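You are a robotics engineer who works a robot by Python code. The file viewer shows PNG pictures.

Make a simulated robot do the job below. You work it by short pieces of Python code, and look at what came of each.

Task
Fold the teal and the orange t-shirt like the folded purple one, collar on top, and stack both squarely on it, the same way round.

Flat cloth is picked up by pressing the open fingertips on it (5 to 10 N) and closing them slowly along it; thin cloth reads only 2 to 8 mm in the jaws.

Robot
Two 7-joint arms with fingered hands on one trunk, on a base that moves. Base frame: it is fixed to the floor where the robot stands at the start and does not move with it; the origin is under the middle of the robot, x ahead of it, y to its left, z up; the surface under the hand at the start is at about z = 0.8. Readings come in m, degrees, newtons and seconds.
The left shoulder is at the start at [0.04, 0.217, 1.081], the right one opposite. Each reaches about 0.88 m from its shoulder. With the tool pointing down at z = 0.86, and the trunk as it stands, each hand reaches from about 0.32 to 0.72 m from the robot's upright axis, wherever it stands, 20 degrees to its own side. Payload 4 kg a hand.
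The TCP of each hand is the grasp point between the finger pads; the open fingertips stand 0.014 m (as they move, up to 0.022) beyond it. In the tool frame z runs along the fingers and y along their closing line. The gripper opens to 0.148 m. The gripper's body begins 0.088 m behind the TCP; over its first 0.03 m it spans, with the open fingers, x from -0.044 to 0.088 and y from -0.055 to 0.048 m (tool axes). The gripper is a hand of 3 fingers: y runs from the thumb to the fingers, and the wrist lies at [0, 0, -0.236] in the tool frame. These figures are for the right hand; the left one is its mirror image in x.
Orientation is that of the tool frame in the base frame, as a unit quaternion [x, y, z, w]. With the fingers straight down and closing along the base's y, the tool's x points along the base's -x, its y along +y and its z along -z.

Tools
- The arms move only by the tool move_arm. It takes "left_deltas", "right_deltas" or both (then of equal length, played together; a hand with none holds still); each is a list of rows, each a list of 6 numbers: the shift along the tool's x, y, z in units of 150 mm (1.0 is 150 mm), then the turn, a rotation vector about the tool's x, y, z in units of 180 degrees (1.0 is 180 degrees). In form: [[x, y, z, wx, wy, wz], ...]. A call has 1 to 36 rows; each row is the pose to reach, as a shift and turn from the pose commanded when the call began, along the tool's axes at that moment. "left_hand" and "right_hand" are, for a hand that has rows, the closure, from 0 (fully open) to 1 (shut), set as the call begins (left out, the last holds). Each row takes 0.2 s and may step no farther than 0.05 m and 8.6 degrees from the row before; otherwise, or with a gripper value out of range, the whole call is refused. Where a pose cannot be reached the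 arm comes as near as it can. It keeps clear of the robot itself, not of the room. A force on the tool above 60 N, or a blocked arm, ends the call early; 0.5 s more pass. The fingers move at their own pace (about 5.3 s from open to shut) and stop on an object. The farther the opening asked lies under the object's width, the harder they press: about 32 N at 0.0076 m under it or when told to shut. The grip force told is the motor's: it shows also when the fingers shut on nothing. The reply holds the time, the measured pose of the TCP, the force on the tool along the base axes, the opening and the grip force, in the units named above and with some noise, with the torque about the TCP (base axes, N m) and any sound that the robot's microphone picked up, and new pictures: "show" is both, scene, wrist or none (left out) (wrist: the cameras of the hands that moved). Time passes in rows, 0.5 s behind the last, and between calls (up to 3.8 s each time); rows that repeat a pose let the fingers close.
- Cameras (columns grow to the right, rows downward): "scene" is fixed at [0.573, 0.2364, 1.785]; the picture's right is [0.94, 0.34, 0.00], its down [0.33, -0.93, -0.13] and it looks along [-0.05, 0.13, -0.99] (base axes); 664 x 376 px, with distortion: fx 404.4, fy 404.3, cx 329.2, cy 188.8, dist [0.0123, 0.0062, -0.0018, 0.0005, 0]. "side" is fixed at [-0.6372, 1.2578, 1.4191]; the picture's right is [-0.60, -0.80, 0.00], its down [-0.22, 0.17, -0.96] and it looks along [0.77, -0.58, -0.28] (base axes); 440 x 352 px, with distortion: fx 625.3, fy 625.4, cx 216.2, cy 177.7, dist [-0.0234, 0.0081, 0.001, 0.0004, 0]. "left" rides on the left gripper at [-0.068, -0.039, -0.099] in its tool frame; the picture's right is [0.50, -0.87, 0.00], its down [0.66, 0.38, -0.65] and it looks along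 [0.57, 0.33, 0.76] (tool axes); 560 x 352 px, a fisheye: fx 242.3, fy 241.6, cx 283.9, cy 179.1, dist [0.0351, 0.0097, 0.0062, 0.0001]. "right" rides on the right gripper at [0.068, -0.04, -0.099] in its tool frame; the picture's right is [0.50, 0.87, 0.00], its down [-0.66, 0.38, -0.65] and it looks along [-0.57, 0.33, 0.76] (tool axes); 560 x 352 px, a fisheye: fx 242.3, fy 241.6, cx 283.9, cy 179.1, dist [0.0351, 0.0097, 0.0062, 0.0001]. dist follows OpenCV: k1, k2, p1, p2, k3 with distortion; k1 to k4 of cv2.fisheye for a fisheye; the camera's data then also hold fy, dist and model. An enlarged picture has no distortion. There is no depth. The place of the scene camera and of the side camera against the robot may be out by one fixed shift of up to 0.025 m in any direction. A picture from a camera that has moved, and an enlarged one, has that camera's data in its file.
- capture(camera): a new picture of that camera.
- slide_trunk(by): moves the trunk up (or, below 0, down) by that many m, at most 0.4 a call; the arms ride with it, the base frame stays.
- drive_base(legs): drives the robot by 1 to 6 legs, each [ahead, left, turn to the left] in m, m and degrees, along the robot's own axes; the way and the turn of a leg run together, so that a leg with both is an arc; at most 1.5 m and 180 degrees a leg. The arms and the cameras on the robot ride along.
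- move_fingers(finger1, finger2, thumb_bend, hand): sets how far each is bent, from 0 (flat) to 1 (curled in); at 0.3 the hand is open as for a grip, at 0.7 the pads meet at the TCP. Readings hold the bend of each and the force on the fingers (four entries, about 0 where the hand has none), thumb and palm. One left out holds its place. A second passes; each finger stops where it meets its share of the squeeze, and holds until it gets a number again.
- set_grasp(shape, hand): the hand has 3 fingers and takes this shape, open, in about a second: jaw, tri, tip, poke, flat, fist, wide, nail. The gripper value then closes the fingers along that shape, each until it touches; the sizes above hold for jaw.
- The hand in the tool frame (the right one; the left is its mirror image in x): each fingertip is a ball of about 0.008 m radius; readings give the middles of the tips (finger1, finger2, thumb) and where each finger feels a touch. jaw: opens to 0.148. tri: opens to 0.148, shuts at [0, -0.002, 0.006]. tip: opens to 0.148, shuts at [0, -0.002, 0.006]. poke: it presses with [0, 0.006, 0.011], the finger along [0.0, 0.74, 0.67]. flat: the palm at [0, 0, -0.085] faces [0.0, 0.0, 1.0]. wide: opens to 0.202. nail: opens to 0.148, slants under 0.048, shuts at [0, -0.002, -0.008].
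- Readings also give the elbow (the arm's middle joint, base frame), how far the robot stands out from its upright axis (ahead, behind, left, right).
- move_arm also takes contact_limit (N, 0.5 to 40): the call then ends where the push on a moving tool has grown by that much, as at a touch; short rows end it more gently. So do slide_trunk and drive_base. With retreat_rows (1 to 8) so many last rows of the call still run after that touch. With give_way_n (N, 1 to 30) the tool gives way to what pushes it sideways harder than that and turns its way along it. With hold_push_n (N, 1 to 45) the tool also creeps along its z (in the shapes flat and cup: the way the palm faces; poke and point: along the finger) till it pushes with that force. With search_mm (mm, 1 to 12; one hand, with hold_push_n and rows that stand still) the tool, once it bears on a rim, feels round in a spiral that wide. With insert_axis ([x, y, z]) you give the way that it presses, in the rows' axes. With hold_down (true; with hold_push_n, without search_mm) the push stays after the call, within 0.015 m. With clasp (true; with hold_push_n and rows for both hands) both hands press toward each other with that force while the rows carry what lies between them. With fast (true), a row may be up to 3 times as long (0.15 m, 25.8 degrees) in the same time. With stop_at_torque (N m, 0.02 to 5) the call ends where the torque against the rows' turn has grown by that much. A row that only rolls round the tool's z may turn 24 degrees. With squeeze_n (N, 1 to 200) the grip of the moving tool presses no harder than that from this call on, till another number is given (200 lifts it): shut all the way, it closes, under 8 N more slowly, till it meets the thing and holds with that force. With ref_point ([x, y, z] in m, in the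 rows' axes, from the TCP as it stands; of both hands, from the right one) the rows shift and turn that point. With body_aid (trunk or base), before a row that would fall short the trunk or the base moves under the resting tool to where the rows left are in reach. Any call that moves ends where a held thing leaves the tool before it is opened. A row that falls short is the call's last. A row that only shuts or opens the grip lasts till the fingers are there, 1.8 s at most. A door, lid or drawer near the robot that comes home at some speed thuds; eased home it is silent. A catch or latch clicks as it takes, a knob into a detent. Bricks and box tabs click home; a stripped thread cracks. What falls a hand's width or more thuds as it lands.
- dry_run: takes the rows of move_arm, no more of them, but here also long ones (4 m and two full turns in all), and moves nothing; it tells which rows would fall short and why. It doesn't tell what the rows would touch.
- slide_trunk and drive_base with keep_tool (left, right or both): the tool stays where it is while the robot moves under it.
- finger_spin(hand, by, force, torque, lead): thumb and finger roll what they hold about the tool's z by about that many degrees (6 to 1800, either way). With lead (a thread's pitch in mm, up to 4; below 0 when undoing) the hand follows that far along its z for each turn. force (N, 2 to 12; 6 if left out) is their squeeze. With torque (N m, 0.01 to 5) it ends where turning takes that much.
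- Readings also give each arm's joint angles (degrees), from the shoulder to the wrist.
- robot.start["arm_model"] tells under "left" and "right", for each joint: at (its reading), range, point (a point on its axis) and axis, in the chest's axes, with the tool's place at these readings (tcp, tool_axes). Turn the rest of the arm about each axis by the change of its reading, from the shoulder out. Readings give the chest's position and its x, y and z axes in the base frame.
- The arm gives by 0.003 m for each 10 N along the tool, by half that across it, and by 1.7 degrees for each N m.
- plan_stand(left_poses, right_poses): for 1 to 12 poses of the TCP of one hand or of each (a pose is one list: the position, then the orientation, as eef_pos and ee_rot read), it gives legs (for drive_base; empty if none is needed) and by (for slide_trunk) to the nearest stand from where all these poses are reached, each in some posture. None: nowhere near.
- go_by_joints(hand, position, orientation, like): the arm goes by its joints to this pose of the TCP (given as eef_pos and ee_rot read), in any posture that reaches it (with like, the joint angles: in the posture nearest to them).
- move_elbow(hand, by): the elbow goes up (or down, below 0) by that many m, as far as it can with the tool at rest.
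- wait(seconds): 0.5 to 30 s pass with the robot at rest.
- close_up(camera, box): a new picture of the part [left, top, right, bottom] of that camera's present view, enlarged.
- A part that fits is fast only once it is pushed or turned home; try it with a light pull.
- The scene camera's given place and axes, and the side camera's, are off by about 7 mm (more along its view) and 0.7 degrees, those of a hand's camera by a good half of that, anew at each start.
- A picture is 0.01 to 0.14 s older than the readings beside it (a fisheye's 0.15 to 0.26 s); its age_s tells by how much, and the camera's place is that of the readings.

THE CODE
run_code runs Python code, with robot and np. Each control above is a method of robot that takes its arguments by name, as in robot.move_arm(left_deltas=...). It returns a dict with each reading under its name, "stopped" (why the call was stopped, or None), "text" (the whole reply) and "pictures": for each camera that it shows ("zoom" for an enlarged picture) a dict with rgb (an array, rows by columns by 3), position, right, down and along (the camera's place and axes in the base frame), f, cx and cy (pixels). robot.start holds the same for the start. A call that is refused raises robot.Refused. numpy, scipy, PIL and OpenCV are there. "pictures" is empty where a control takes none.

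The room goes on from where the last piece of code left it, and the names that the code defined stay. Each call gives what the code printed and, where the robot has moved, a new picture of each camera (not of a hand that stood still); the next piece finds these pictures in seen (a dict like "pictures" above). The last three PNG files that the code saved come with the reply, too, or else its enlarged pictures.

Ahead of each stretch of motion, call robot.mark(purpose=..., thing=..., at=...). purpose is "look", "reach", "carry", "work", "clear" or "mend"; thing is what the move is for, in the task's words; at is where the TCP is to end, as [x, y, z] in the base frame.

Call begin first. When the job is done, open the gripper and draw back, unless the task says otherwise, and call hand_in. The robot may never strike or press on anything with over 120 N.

Request:
begin()

```text
The code runs in /workdir/runs/start0.
t: 0.0
left_eef_pos: [0.2779, 0.2644, 1.12]
left_ee_rot: [-0.001, 1.0, 0.0, -0.001]
left_contact_force: [0.0, 0.0, 0.0]
left_wrist_torque: [0.0, 0.0, 0.0]
left_width: 0.1479
left_gripper_force: 0.0
left_shape: jaw
left_bend: [0.3, 0.3, 0.3]
left_finger forces: [0.1, 0.1, 0.1, 0.1, 0.0, 0.1]
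left_fingertips: [[-0.0706, 0.0414, 0.0071], [0.0702, 0.041, 0.0056], [-0.0002, -0.0825, 0.0054]]
left_joint angles: [-10.1, 129.9, 49.4, 123.5, -75.5, 112.1, -70.4]
left_elbow: [0.104, 0.482, 1.325]
right_eef_pos: [0.4525, -0.0064, 0.9992]
right_ee_rot: [0.0, 1.0, 0.0, 0.0]
right_contact_force: [0.0, 0.0, 0.0]
right_wrist_torque: [0.0, 0.0, 0.0]
right_width: 0.1479
right_gripper_force: 0.1
right_shape: jaw
right_bend: [0.3, 0.3, 0.3]
right_finger forces: [0.0, 0.0, 0.1, 0.0, 0.1, 0.1]
right_fingertips: [[0.0712, 0.0404, 0.0059], [-0.0713, 0.0409, 0.0063], [-0.0001, -0.0821, 0.0057]]
right_joint angles: [138.3, 4.1, -130.4, 94.6, -58.2, 74.4, 127.9]
right_elbow: [0.298, -0.22, 1.341]
trunk travel left (down, up): [-0.25, 0.255]
robot x, y, heading: [0.0019, -0.0013, 0.0]
stands out: [0.54, 0.28, 0.56, 0.29]
chest position: [0.0036, 0.0015, 1.0798]
chest axes: [[1.0, 0.0, -0.0034], [0.0, 1.0, -0.0014], [0.0034, 0.0014, 1.0]]
at 0 s; pictures: scene, right, left, side
```

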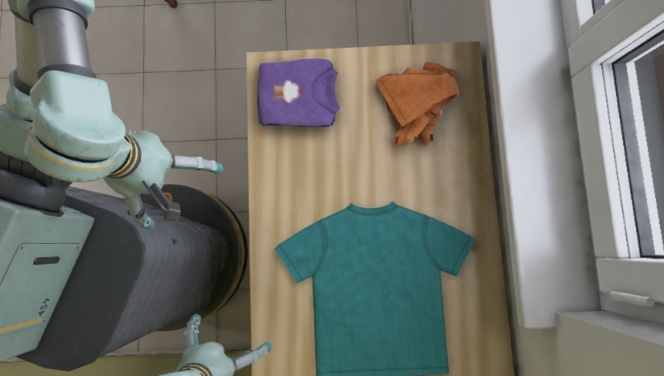

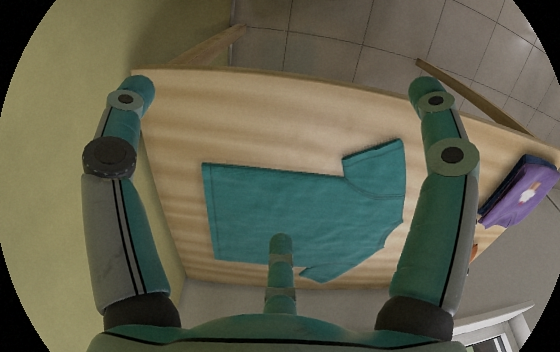

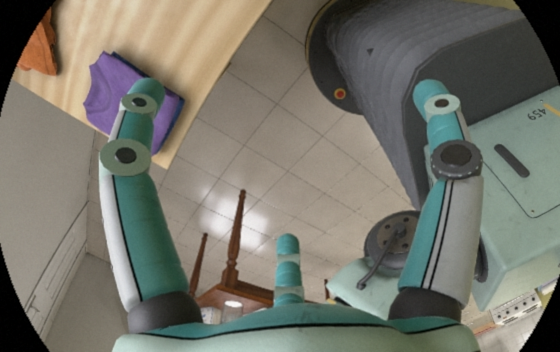

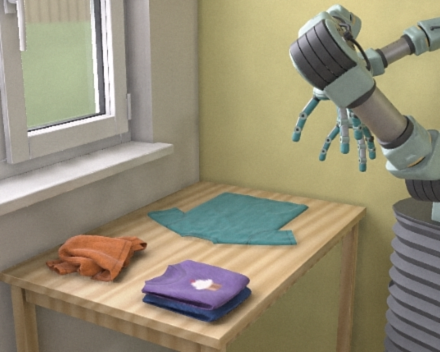

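```python
import os
print(os.getcwd(), os.listdir('.'))
print(robot.start.keys())
for k,v in robot.start['pictures'].items():
    print(k, {a:(b if a!='rgb' else b.shape) for a,b in v.items()})
print(robot.start['arm_model'])
r=robot.close_up(camera='scene', box=[240,40,360,140])
print(r['text'])
r=robot.close_up(camera='scene', box=[360,45,480,160])
r=robot.close_up(camera='scene', box=[250,180,500,376])
```

```text
/workdir/runs/start0 ['now.json', '.link', '.new', '.mark', '.shown', 'printed.txt', 'pics']
dict_keys(['stopped', 'text', 't', 'left_eef_pos', 'left_ee_rot', 'left_contact_force', 'left_wrist_torque', 'left_width', 'left_gripper_force', 'left_shape', 'left_bend', 'left_finger forces', 'left_fingertips', 'left_joint angles', 'left_elbow', 'right_eef_pos', 'right_ee_rot', 'right_contact_force', 'right_wrist_torque', 'right_width', 'right_gripper_force', 'right_shape', 'right_bend', 'right_finger forces', 'right_fingertips', 'right_joint angles', 'right_elbow', 'trunk travel left (down, up)', 'robot x, y, heading', 'stands out', 'chest position', 'chest axes', 'pictures', 'arm_model'])
scene {'position': array([0.573 , 0.2364, 1.785 ]), 'right': array([0.9415, 0.337 , 0.    ]), 'down': array([ 0.334 , -0.933 , -0.1339]), 'along': array([-0.0451,  0.1261, -0.991 ]), 'f': 404.4, 'cx': 329.2, 'cy': 188.8, 'fy': 404.3, 'dist': array([ 0.0123,  0.0062, -0.0018,  0.0005,  0.    ]), 'model': 'radial', 'age_s': 0.023, 'rgb': (376, 664, 3)}
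right {'position': array([ 0.3833, -0.0463,  1.0983]), 'right': array([-0.501 ,  0.8655, -0.    ]), 'down': array([0.6547, 0.379 , 0.654 ]), 'along': array([ 0.5661,  0.3276, -0.7565]), 'f': 242.3, 'cx': 283.9, 'cy': 179.1, 'fy': 241.6, 'dist': array([0.0351, 0.0097, 0.0062, 0.0001]), 'model': 'fisheye', 'age_s': 0.225, 'rgb': (352, 560, 3)}
left {'position': array([0.3464, 0.2253, 1.219 ]), 'right': array([-4.970e-01, -8.677e-01,  3.000e-04]), 'down': array([-0.6565,  0.3762,  0.6539]), 'along': array([-0.5675,  0.3248, -0.7567]), 'f': 242.3, 'cx': 283.9, 'cy': 179.1, 'fy': 241.6, 'dist': array([0.0351, 0.0097, 0.0062, 0.0001]), 'model': 'fisheye', 'age_s': 0.202, 'rgb': (352, 560, 3)}
side {'position': array([-0.6372,  1.2578,  1.4191]), 'right': array([-0.6035, -0.7973,  0.    ]), 'down': array([-0.2204,  0.1668, -0.961 ]), 'along': array([ 0.7663, -0.58  , -0.2764]), 'f': 625.3, 'cx': 216.2, 'cy': 177.7, 'fy': 625.4, 'dist': array([-0.0234,  0.0081,  0.001 ,  0.0004,  0.    ]), 'model': 'radial', 'age_s': 0.04, 'rgb': (352, 440, 3)}
{'left': {'at': [-10.13, 129.95, 49.36, 123.53, -75.47, 112.12, -70.38], 'range': [[-66.0, 170.0], [-23.0, 147.0], [-147.0, 147.0], [2.0, 144.0], [-164.0, 164.0], [-164.0, 164.0], [-172.0, 172.0]], 'point': [[0.0364, 0.1449, 0.0011], [0.0364, 0.2151, 0.0012], [0.0485, 0.299, 0.0707], [0.0991, 0.4801, 0.2464], [0.1638, 0.4174, 0.2729], [0.269, 0.2607, 0.2792], [0.2694, 0.2608, 0.2242]], 'axis': [[0.0, -1.0, -0.0014], [0.985, 0.0002, -0.1726], [-0.1108, -0.7658, -0.6335], [0.6612, 0.4191, -0.6222], [-0.5573, 0.8296, -0.0335], [0.2858, 0.8152, 0.5037], [-0.0057, -0.0023, 1.0]], 'slides': [False, False, False, False, False, False, False], 'tcp': [0.2704, 0.2613, 0.0436], 'tool_axes': [[-1.0, -0.0026, -0.0057], [-0.0026, 1.0, 0.0023], [0.0057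, 0.0023, -1.0]]}, 'right': {'at': [138.25, 4.08, -130.38, 94.6, -58.24, 74.42, 127.9], 'range': [[-66.0, 170.0], [-23.0, 147.0], [-147.0, 147.0], [2.0, 144.0], [-164.0, 164.0], [-164.0, 164.0], [-172.0, 172.0]], 'point': [[0.0364, -0.1479, 0.0007], [0.0364, -0.2181, 0.0006], [0.1089, -0.226, 0.0824], [0.2937, -0.2216, 0.2615], [0.3562, -0.154, 0.2433], [0.4442, -0.0098, 0.1589], [0.4446, -0.0097, 0.1039]], 'axis': [[0.0, -1.0, -0.0014], [0.7483, 0.0009, -0.6634], [0.6617, -0.0723, 0.7463], [-0.5394, 0.6455, 0.5407], [0.4661, 0.7637, -0.4467], [-0.5291, 0.6844, -0.5017], [0.0063, 0.0026, -1.0]], 'slides': [False, False, False, False, False, False, False], 'tcp': [0.4457, -0.0092, -0.0768], 'tool_axes': [[-1.0, -0.0003, -0.0063], [-0.0003, 1.0, 0.0026], [0.0063, 0.0026, -1.0]]}}
3.78 times; it has an f, cx and cy of its own
at 0 s; pictures: 002_zoom.png, 003_zoom.png, 004_zoom.png
```

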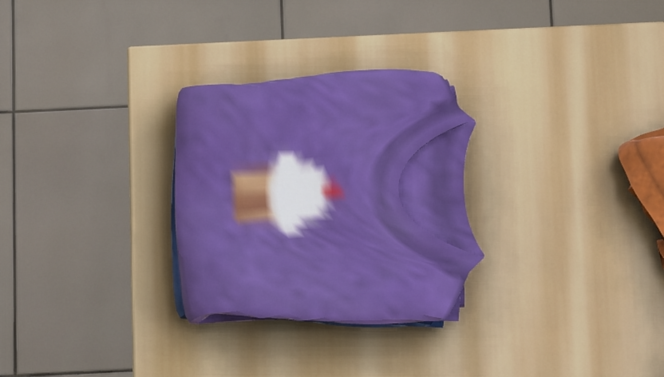

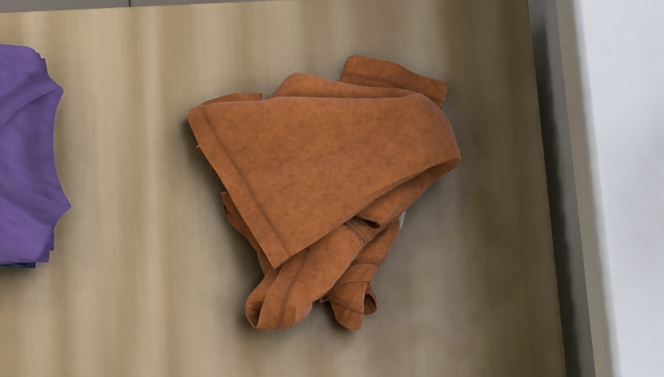

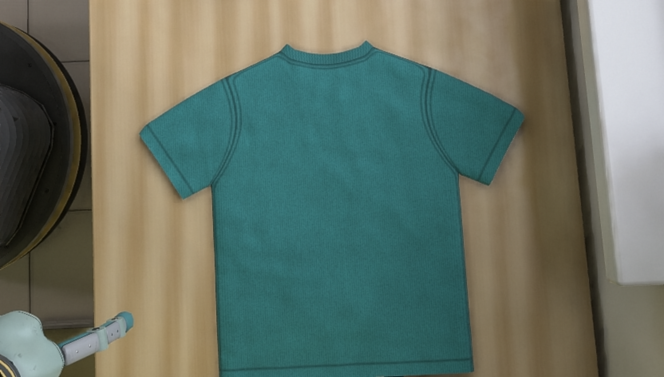

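```python
r=robot.close_up(camera='side', box=[130,245,270,335])
r=robot.close_up(camera='side', box=[35,220,165,300])
r=robot.close_up(camera='side', box=[130,170,330,270])
```

```text
at 0 s; pictures: 005_zoom.png, 006_zoom.png, 007_zoom.png
```

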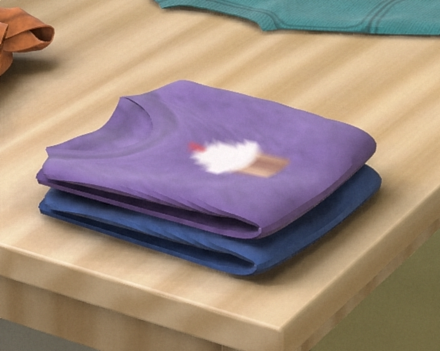

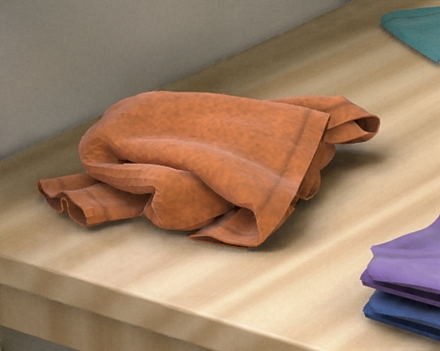

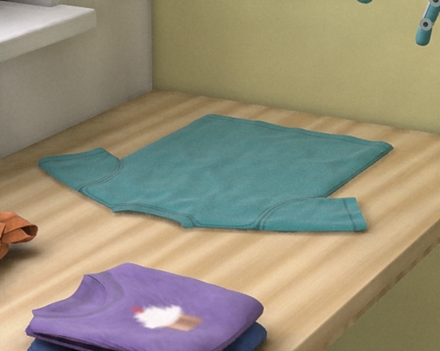

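```python
src = r'''
import numpy as np, cv2
from PIL import Image, ImageDraw
from scipy.spatial.transform import Rotation as Rot
def camR(c): return np.array([c['right'],c['down'],c['along']],float)
def Kof(c): return np.array([[c['f'],0,c['cx']],[0,c.get('fy',c['f']),c['cy']],[0,0,1]],float)
def proj(c,P):
    P=np.asarray(P,float); sh=P.shape[:-1]
    Q=(P.reshape(-1,3)-np.array(c['position']))@camR(c).T
    m=c.get('model',None); d=c.get('dist',None)
    fx=c['f']; fy=c.get('fy',fx)
    if m=='fisheye':
        r=np.hypot(Q[:,0],Q[:,1]); th=np.arctan2(r,Q[:,2])
        thd=th*(1+d[0]*th**2+d[1]*th**4+d[2]*th**6+d[3]*th**8)
        s=thd/np.maximum(r,1e-9); x=Q[:,0]*s; y=Q[:,1]*s
    else:
        z=np.maximum(Q[:,2],1e-6); x=Q[:,0]/z; y=Q[:,1]/z
        if d is not None and m=='radial':
            r2=x*x+y*y; k=1+d[0]*r2+d[1]*r2*r2+d[4]*r2**3
            x,y=x*k+2*d[2]*x*y+d[3]*(r2+2*x*x), y*k+d[2]*(r2+2*y*y)+2*d[3]*x*y
    return np.stack([fx*x+c['cx'],fy*y+c['cy']],-1).reshape(sh+(2,))
def ray(c,uv):
    uv=np.asarray(uv,float).reshape(-1,1,2); m=c.get('model',None); d=c.get('dist',None)
    if m=='fisheye':
        x=(uv[:,0,0]-c['cx'])/c['f']; y=(uv[:,0,1]-c['cy'])/c.get('fy',c['f'])
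        thd=np.hypot(x,y); th=thd.copy()
        for _ in range(30): th=thd/(1+d[0]*th**2+d[1]*th**4+d[2]*th**6+d[3]*th**8)
        s=np.sin(th)/np.maximum(thd,1e-9); v=np.stack([x*s,y*s,np.cos(th)],-1)
    else:
        dd=np.array(d,float) if (d is not None and m=='radial') else np.zeros(5)
        n=cv2.undistortPoints(uv,Kof(c),dd).reshape(-1,2); v=np.c_[n,np.ones(len(n))]
    v=v@camR(c); return v/np.linalg.norm(v,axis=1,keepdims=True)
def onz(c,uv,z):
    v=ray(c,uv); p=np.array(c['position']); t=(z-p[2])/v[:,2]
    o=p+v*t[:,None]
    return o[0] if np.ndim(uv)==1 else o
def tri(obs):
    A=np.zeros((3,3)); b=np.zeros(3)
    for c,uv in obs:
        v=ray(c,uv)[0]; M=np.eye(3)-np.outer(v,v); A+=M; b+=M@np.array(c['position'])
    p=np.linalg.solve(A,b)
    return p,[float(np.linalg.norm((np.eye(3)-np.outer(ray(c,uv)[0],ray(c,uv)[0]))@(p-c['position']))) for c,uv in obs]
'''
open('/workdir/geo.py','w').write(src); exec(src)
S0=robot.start['pictures']
sc=S0['scene']; sd=S0['side']; rc=S0['right']; lc=S0['left']
for nm,a,b in [('table corner near-left',(246.5,52.3),(222,345)),('teal sleeve near',(275,248.5),(296,243)),('teal far sleeve',(475.5,240),(147,214)),('collar near',(351,203.5),(215,243)),('collar far',(393,202),(181,235))]:
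    print(nm,tri([(sc,a),(sd,b)]))
for nm,a in [('corner near-left',(246.5,52.3)),('corner far-left',(480,41)),('near edge',(251,370)),('far edge',(516,370))]:
    print(nm,onz(sc,a,0.8))
```

```text
table corner near-left (array([0.19936105, 0.62123894, 0.7874175 ]), [0.008300059693133723, 0.008300059693133827])
teal sleeve near (array([0.45174734, 0.17796592, 0.80442304]), [0.004299582626327623, 0.0042995826263277186])
teal far sleeve (array([0.89978584, 0.35955105, 0.79903318]), [0.004471630300062098, 0.004471630300062158])
collar near (array([0.58733047, 0.34134119, 0.80155114]), [0.0051418049859950805, 0.005141804985995142])
collar far (array([0.68393375, 0.38081412, 0.80321885]), [0.0028670804793805922, 0.0028670804793806837])
corner near-left [0.20912938 0.62286236 0.8       ]
corner far-left [0.76394109 0.85289888 0.8       ]
near edge [ 0.50046931 -0.09813969  0.8       ]
far edge [1.07605231 0.10905857 0.8       ]
at 0 s; pictures: none, as the robot has not moved
```

```python
src2 = r'''
TH=np.radians(22.0)
U=np.array([np.cos(TH),np.sin(TH),0]); V=np.array([-np.sin(TH),np.cos(TH),0]); Z=np.array([0,0,1.])
def W(u,v,z): return u*U+v*V+z*Z
def T(p):
    p=np.asarray(p,float); return np.stack([p@U,p@V,p[...,2]],-1)
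def rect(c,z,u0,u1,v0,v1,res=0.001,grid=0.05,name=None,pts=None,gain=1.0):
    us=np.arange(u0,u1,res); vs=np.arange(v1,v0,-res)
    uu,vv=np.meshgrid(us,vs)
    P=uu[...,None]*U+vv[...,None]*V+z*Z
    q=proj(c,P).astype(np.float32)
    im=cv2.remap(np.ascontiguousarray(c['rgb']),q[...,0],q[...,1],cv2.INTER_CUBIC)
    if gain!=1.0: im=np.clip(im.astype(float)*gain,0,255).astype(np.uint8)
    raw=im.copy()
    I=Image.fromarray(im); d=ImageDraw.Draw(I,'RGBA')
    if grid:
        for u in np.arange(np.ceil(u0/grid)*grid,u1,grid):
            x=(u-u0)/res; d.line([(x,0),(x,I.size[1])],fill=(255,255,255,55)); d.text((x+2,2),'%.2f'%u,fill=(255,255,0,255))
        for v in np.arange(np.ceil(v0/grid)*grid,v1,grid):
            y=(v1-v)/res; d.line([(0,y),(I.size[0],y)],fill=(255,255,255,55)); d.text((2,y+1),'%.2f'%v,fill=(255,255,0,255))
    if pts is not None:
        for p in pts:
            x=(p[0]-u0)/res; y=(v1-p[1])/res; d.ellipse([x-3,y-3,x+3,y+3],outline=(255,0,0,255))
    if name: I.save(name)
    return raw
'''
open('/workdir/geo.py','a').write(src2); exec(src2)
rect(sc,0.8,0.3,1.15,-0.45,0.6,res=0.001,name='map.png')
rect(rc,0.8,0.3,1.15,-0.6,0.6,res=0.00125,name='map_r.png')
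rect(sd,0.8,0.3,1.15,-0.6,0.6,res=0.00125,name='map_s.png')
```

```text
at 0 s; pictures: map.png, map_r.png, map_s.png
```

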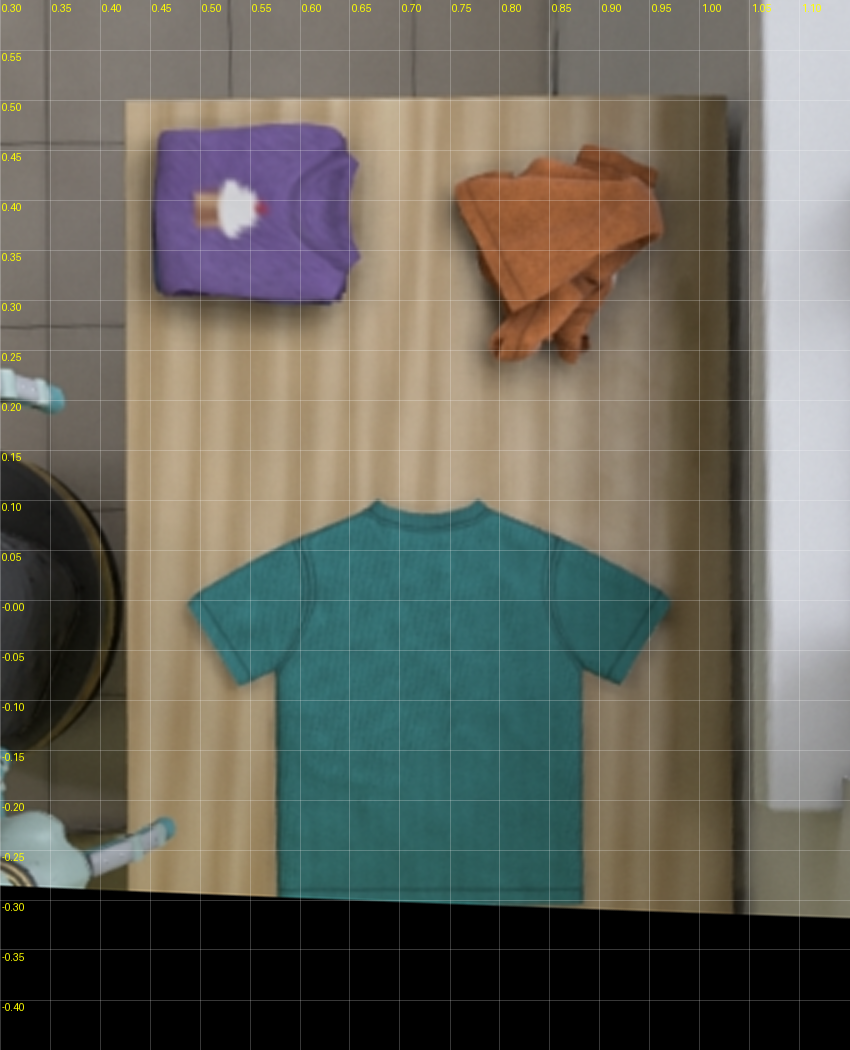

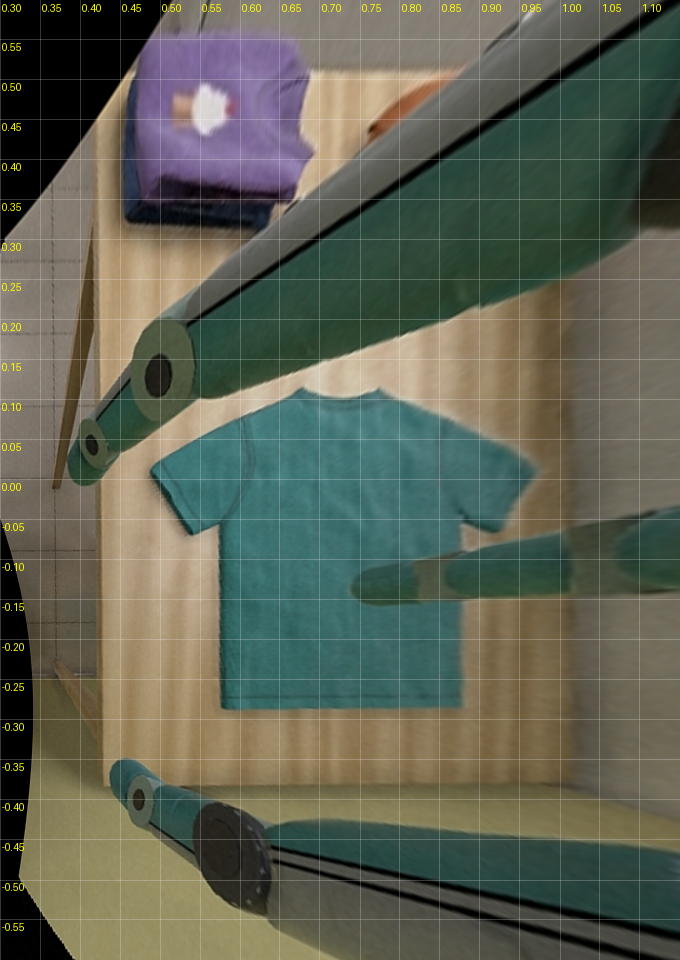

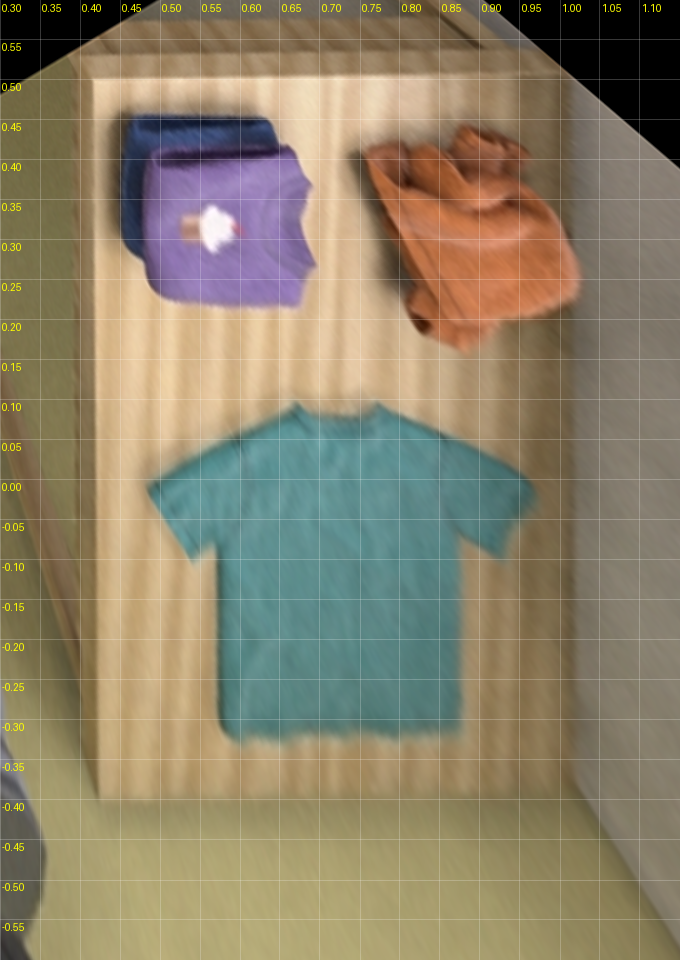

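```python
r1=robot.close_up(camera='side', box=[110,120,230,216]); z1=r1['pictures']['zoom']
r2=robot.close_up(camera='scene', box=[470,270,664,376]); z2=r2['pictures']['zoom']
r3=robot.close_up(camera='scene', box=[0,120,300,376]); z3=r3['pictures']['zoom']
print({a:(b if a!='rgb' else b.shape) for a,b in z1.items()})
print(robot.dry_run(right_deltas=[[-1,0,0.5,0,0,0]]))
```

```text
{'position': array([-0.6372,  1.2578,  1.4191]), 'right': array([-0.6035, -0.7973,  0.    ]), 'down': array([-0.2204,  0.1668, -0.961 ]), 'along': array([ 0.7663, -0.58  , -0.2764]), 'f': 2282.8, 'cx': 388.8, 'cy': 210.7, 'age_s': 0.04, 'rgb': (351, 440, 3)}
{'stopped': None, 'text': 'every row is in reach\nright fingertips at the last pose, as now bent (base frame): [[0.53, 0.034, 0.919], [0.672, 0.034, 0.92], [0.601, -0.089, 0.919]]', 'every row is in reach': '', 'right fingertips at the last pose, as now bent (base frame)': [[0.53, 0.034, 0.919], [0.672, 0.034, 0.92], [0.601, -0.089, 0.919]], 'pictures': {}}
at 0 s; pictures: scene, side, 008_zoom.png, 009_zoom.png, 010_zoom.png
```

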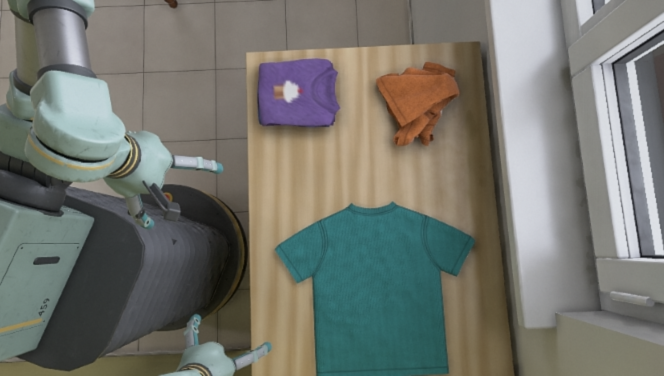

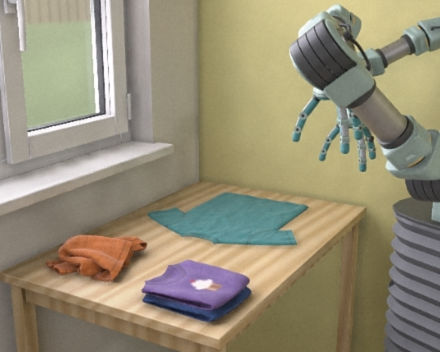

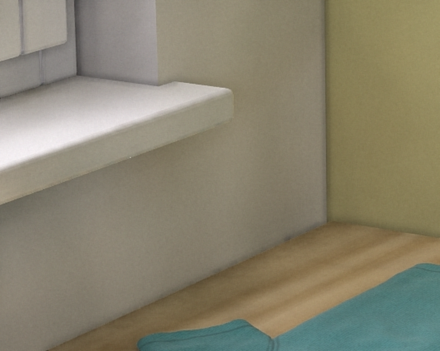

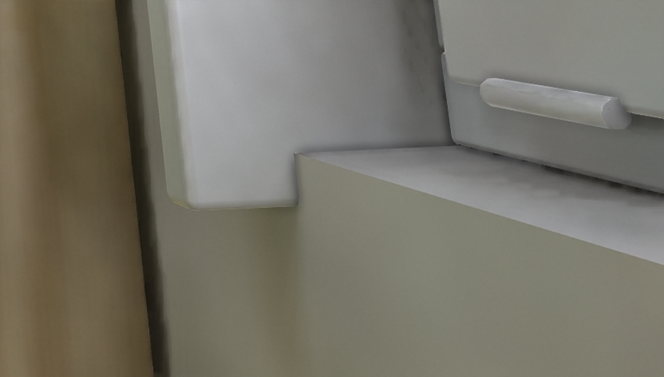

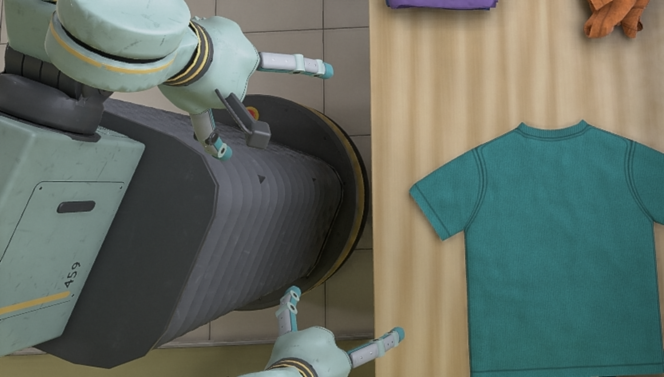

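```python
def show(nm,obs):
    p,e=tri(obs); print(nm,np.round(T(p),3),np.round(p,3),np.round(e,4))
show('sill corner top',[(z1,(231,89)),(z2,(188,205))])
show('sill/wall',[(z1,(157,85)),(z2,(297,153))])
show('purple collar tip right',[(sc,(340,107.5)),(sd,(169,272))])
show('purple collar tip left',[(sc,(337.5,72.5)),(sd,(145,283.5))])
show('cherry',[(sc,(301.5,90.5)),(sd,(192,283))])
show('column top left-front',[(z3,(215,180)),(sd,(393,206))])
show('column 2',[(z3,(170,120)),(sd,(393,206))])
for z in (0.85,0.87,0.9):
    print(z,[np.round(onz(z3,a,z),3) for a in [(215,180),(212,218),(150,350),(170,118)]])
# floor/wall line in the right wrist camera
print('wall-floor',T(onz(rc,(232,20),0.0)),T(onz(rc,(230,30),0.0)), T(onz(z3,(250,343),0.0)),T(onz(z3,(370,345),0.0)))
print('wall corner',T(onz(z1,(327,222),0.8)))
for z in (0.1,0.2,0.3): print('base front',z,T(onz(z3,(371,200),z)),T(onz(z3,(356,200),z)))
```

```text
sill corner top [ 0.985 -0.172  0.977] [0.978 0.209 0.977] [0.0027 0.0027]
sill/wall [ 1.046 -0.147  0.979] [1.025 0.256 0.979] [0.0037 0.0037]
purple collar tip right [0.654 0.334 0.817] [0.482 0.555 0.817] [0.0066 0.0066]
purple collar tip left [0.653 0.422 0.825] [0.448 0.636 0.825] [0.0047 0.0047]
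cherry [0.562 0.377 0.83 ] [0.38 0.56 0.83] [0.0055 0.0055]
column top left-front [0.236 0.02  0.955] [0.212 0.107 0.955] [0.0045 0.0045]
column 2 [0.203 0.106 0.99 ] [0.149 0.174 0.99 ] [0.0078 0.0078]
0.85 [array([0.17 , 0.095, 0.85 ]), array([0.189, 0.04 , 0.85 ]), array([ 0.178, -0.171,  0.85 ]), array([0.065, 0.16 , 0.85 ])]
0.87 [array([0.179, 0.098, 0.87 ]), array([0.197, 0.044, 0.87 ]), array([ 0.187, -0.162,  0.87 ]), array([0.076, 0.162, 0.87 ])]
0.9 [array([0.192, 0.102, 0.9  ]), array([0.209, 0.05 , 0.9  ]), array([ 0.199, -0.149,  0.9  ]), array([0.092, 0.164, 0.9  ])]
wall-floor [ 0.43147195 -0.3935826   0.        ] [ 0.47588911 -0.39922219  0.        ] [-0.08464099 -0.42637292  0.        ] [ 0.25919444 -0.44570645  0.        ]
wall corner [ 1.01606996 -0.37816009  0.8       ]
base front 0.1 [ 0.28736439 -0.03319485  0.1       ] [ 0.24549593 -0.03150906  0.1       ]
base front 0.2 [ 0.30709548 -0.03095559  0.2       ] [ 0.2677118  -0.02936985  0.2       ]
base front 0.3 [ 0.32682658 -0.02871633  0.3       ] [ 0.28992767 -0.02723063  0.3       ]
at 0 s; pictures: none, as the robot has not moved
```

```python
r=robot.close_up(camera='scene', box=[20,160,200,376]); zA=r['pictures']['zoom']
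r=robot.close_up(camera='side', box=[340,160,440,352]); zB=r['pictures']['zoom']
r=robot.close_up(camera='left', box=[300,0,560,260]); zC=r['pictures']['zoom']
```

```text
at 0 s; pictures: 013_zoom.png, 014_zoom.png, 015_zoom.png
```

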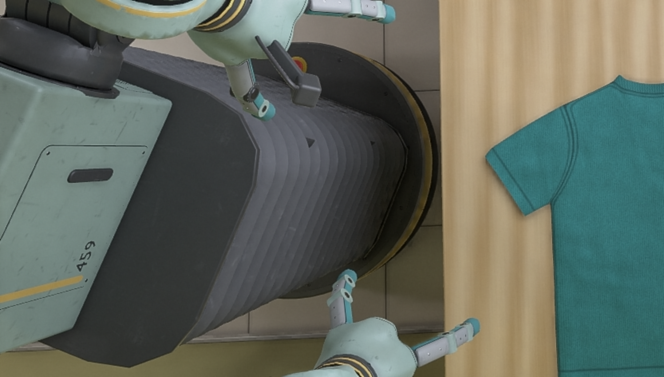

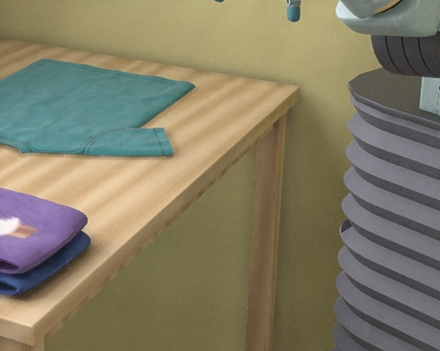

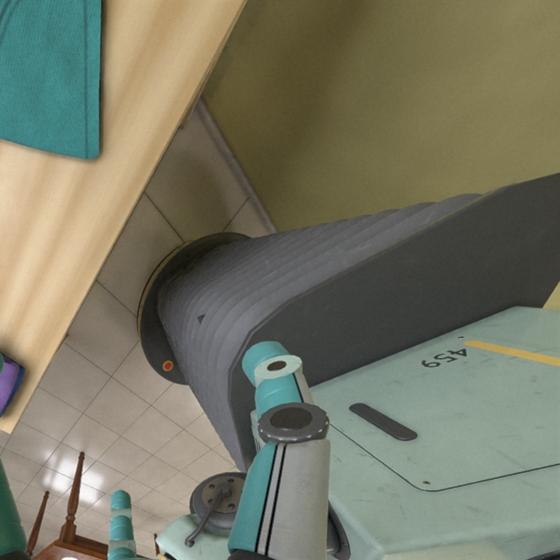

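```python
show('plate corner front-left',[(zA,(257,150)),(zC,(250,335))])
show('chest bottom front-left',[(zA,(171,100)),(zC,(310,388))])
show('chest bottom front-right',[(zA,(73,328)),(zC,(541,307))])
for z in (0.86,0.88,0.90):
    print(z,[np.round(onz(zA,a,z)[:2],3).tolist() for a in [(205,92),(242,113),(257,150),(252,192),(205,303),(172,350),(130,366),(85,363)]])
    print('  C',[np.round(onz(zC,a,z)[:2],3).tolist() for a in [(245,470),(232,375),(250,335),(290,297),(495,190)]])
src3 = r'''
from scipy.optimize import least_squares
AM=robot.start['arm_model']
def fk_chest(side,q):
    m=AM[side]; R=np.eye(3); t=np.zeros(3); pts=[]
    for i in range(7):
        p=np.array(m['point'][i]); a=np.array(m['axis'][i]); a=a/np.linalg.norm(a)
        pts.append(R@p+t)
        Ri=Rot.from_rotvec(a*np.radians(q[i]-m['at'][i])).as_matrix()
        t=R@(p-Ri@p)+t; R=R@Ri
    return R@np.array(m['tcp'])+t, R@np.array(m['tool_axes']).T, np.array(pts)
def chest_of(r): return np.array(r['chest position']), np.array(r['chest axes']).T
def fk(side,q,ch):
    p,R,pts=fk_chest(side,q); c,C=ch
    return C@p+c, C@R, pts@C.T+c
def chest_at(u,v,head_rel,z=1.08):
    return W(u,v,z), Rot.from_euler('z',22+head_rel,degrees=True).as_matrix()
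def ik(side,p,R,ch,q0,w=0.002):
    lo,hi=np.array(AM[side]['range']).T
    def f(q):
        pp,RR,_=fk(side,q,ch)
        return np.r_[(pp-p)*10,Rot.from_matrix(RR@R.T).as_rotvec()*2,w*np.radians(q-q0)]
    s=least_squares(f,np.clip(q0,lo+1,hi-1),bounds=(lo+0.5,hi-0.5),x_scale=30)
    pp,RR,pts=fk(side,s.x,ch)
    return s.x,np.linalg.norm(pp-p),np.degrees(np.linalg.norm(Rot.from_matrix(RR@R.T).as_rotvec())),pts
def ori(yaw,tilt=0,tdir=0):
    """fingers down; tool y (thumb->fingers) at yaw deg from table u; fingers lean by tilt toward table direction tdir"""
    a=np.radians(yaw); y=np.cos(a)*U+np.sin(a)*V; z=-Z; x=np.cross(y,z)
    R=np.c_[x,y,z]
    d=np.cos(np.radians(tdir))*U+np.sin(np.radians(tdir))*V
    return Rot.from_rotvec(np.cross(-Z,d)*np.radians(tilt)).as_matrix()@R
'''
open('/workdir/geo.py','a').write(src3); exec(src3)
st=robot.start
for s in ('left','right'):
    p,R,pts=fk(s,np.array(st[s+'_joint angles']),chest_of(st)); print(s,p,st[s+'_eef_pos'],np.round(T(pts),3))
```

```text
plate corner front-left [0.209 0.018 0.888] [0.187 0.095 0.888] [0.0047 0.0047]
chest bottom front-left [0.213 0.053 1.057] [0.177 0.129 1.057] [0.0179 0.0179]
chest bottom front-right [ 0.041 -0.171  0.962] [ 0.102 -0.144  0.962] [0.0053 0.0053]
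0.86 [[0.086, 0.136], [0.142, 0.127], [0.18, 0.089], [0.195, 0.038], [0.193, -0.108], [0.178, -0.174], [0.136, -0.209], [0.082, -0.225]]
  C [[-0.17, 0.138], [0.114, 0.121], [0.168, 0.085], [0.193, 0.029], [0.191, -0.172]]
0.88 [[0.096, 0.138], [0.152, 0.129], [0.188, 0.093], [0.203, 0.042], [0.202, -0.101], [0.186, -0.165], [0.145, -0.2], [0.092, -0.215]]
  C [[-0.141, 0.143], [0.126, 0.127], [0.178, 0.092], [0.201, 0.039], [0.199, -0.15]]
0.9 [[0.107, 0.14], [0.161, 0.132], [0.197, 0.096], [0.211, 0.047], [0.21, -0.094], [0.195, -0.156], [0.155, -0.19], [0.103, -0.205]]
  C [[-0.112, 0.148], [0.139, 0.133], [0.188, 0.1], [0.21, 0.05], [0.208, -0.128]]
left [0.27440306 0.26286362 1.12243321] [0.2779, 0.2644, 1.12] [[0.092 0.121 1.081]
 [0.118 0.186 1.081]
 [0.161 0.259 1.15 ]
 [0.276 0.408 1.325]
 [0.313 0.326 1.352]
 [0.352 0.141 1.358]
 [0.352 0.141 1.303]]
right [ 0.44913926 -0.00788654  1.00185026] [0.4525, -0.0064, 0.9992] [[-0.018 -0.151  1.081]
 [-0.044 -0.216  1.081]
 [ 0.02  -0.25   1.162]
 [ 0.194 -0.315  1.341]
 [ 0.277 -0.276  1.322]
 [ 0.413 -0.176  1.238]
 [ 0.413 -0.176  1.183]]
at 0 s; pictures: none, as the robot has not moved
```

```python
src4 = r'''
def pose(r,s): return np.array(r[s+'_eef_pos'],float), Rot.from_quat(r[s+'_ee_rot']).as_matrix()
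def tips(r,s):
    p,R=pose(r,s); return p+np.array(r[s+'_fingertips'])@R.T
def overlay(c,P,name,scale=1,rad=0.008):
    I=Image.fromarray(c['rgb']).resize((c['rgb'].shape[1]*scale,c['rgb'].shape[0]*scale),Image.BICUBIC); d=ImageDraw.Draw(I)
    for p in P:
        q=(proj(c,p)+0.5)*scale-0.5; rr=rad*c['f']/np.linalg.norm(p-c['position'])*scale
        d.ellipse([q[0]-rr,q[1]-rr,q[0]+rr,q[1]+rr],outline=(255,0,0))
    I.save(name)
'''
open('/workdir/geo.py','a').write(src4); exec(src4)
P=np.r_[tips(st,'left'),tips(st,'right')]
overlay(z3,P,'o1.png',2)
r=robot.close_up(camera='side', box=[280,80,400,176]); zD=r['pictures']['zoom']
overlay(zD,P,'o2.png',2)
print(P, proj(z3,P), proj(zD,P))
```

```text
[[ 0.34840272  0.3059411   1.1127589 ]
 [ 0.20760708  0.30525951  1.11454049]
 [ 0.2782542   0.18190055  1.11459945]
 [ 0.3813      0.034       0.9933    ]
 [ 0.5238      0.0345      0.9929    ]
 [ 0.4526     -0.0885      0.9935    ]] [[326.01973873  57.75368883]
 [212.45301964  17.78360593]
 [226.82641759 138.52393989]
 [296.55359604 280.08602339]
 [400.02486747 318.36143221]
 [312.2434     394.36307711]] [[ 36.73689187 223.41735888]
 [210.95615274 263.98217577]
 [261.49398806 213.78801484]
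 [279.60169739 329.40921536]
 [132.5605791  290.12444358]
 [314.3148168  283.67106417]]
at 0 s; pictures: o1.png, o2.png
```

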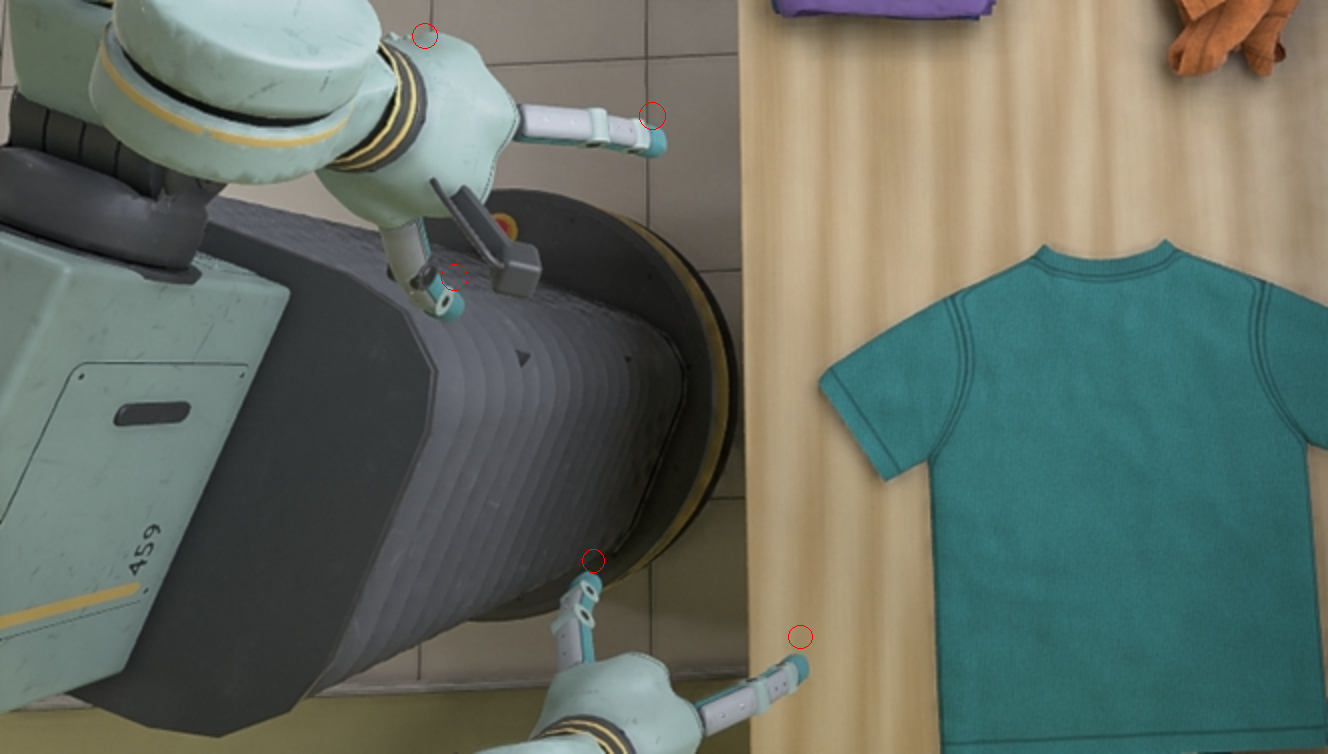

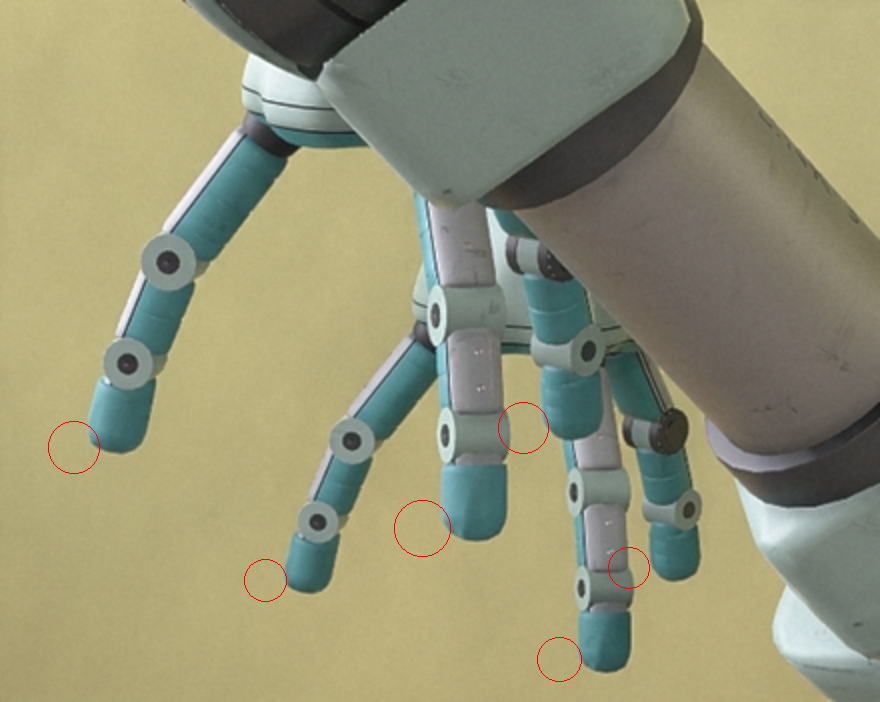

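```python
zS=robot.close_up(camera='scene', box=[250,180,500,376])['pictures']['zoom']
zT=robot.close_up(camera='side', box=[130,170,330,270])['pictures']['zoom']
zR=robot.close_up(camera='right', box=[185,120,425,300])['pictures']['zoom']
for n,z in (('a',zS),('b',zT),('c',zR)):
    Image.fromarray(z['rgb']).resize((z['rgb'].shape[1]*2,z['rgb'].shape[0]*2),Image.BICUBIC).save(n+'.png')
```

```text
at 0 s; pictures: a.png, b.png, c.png
```

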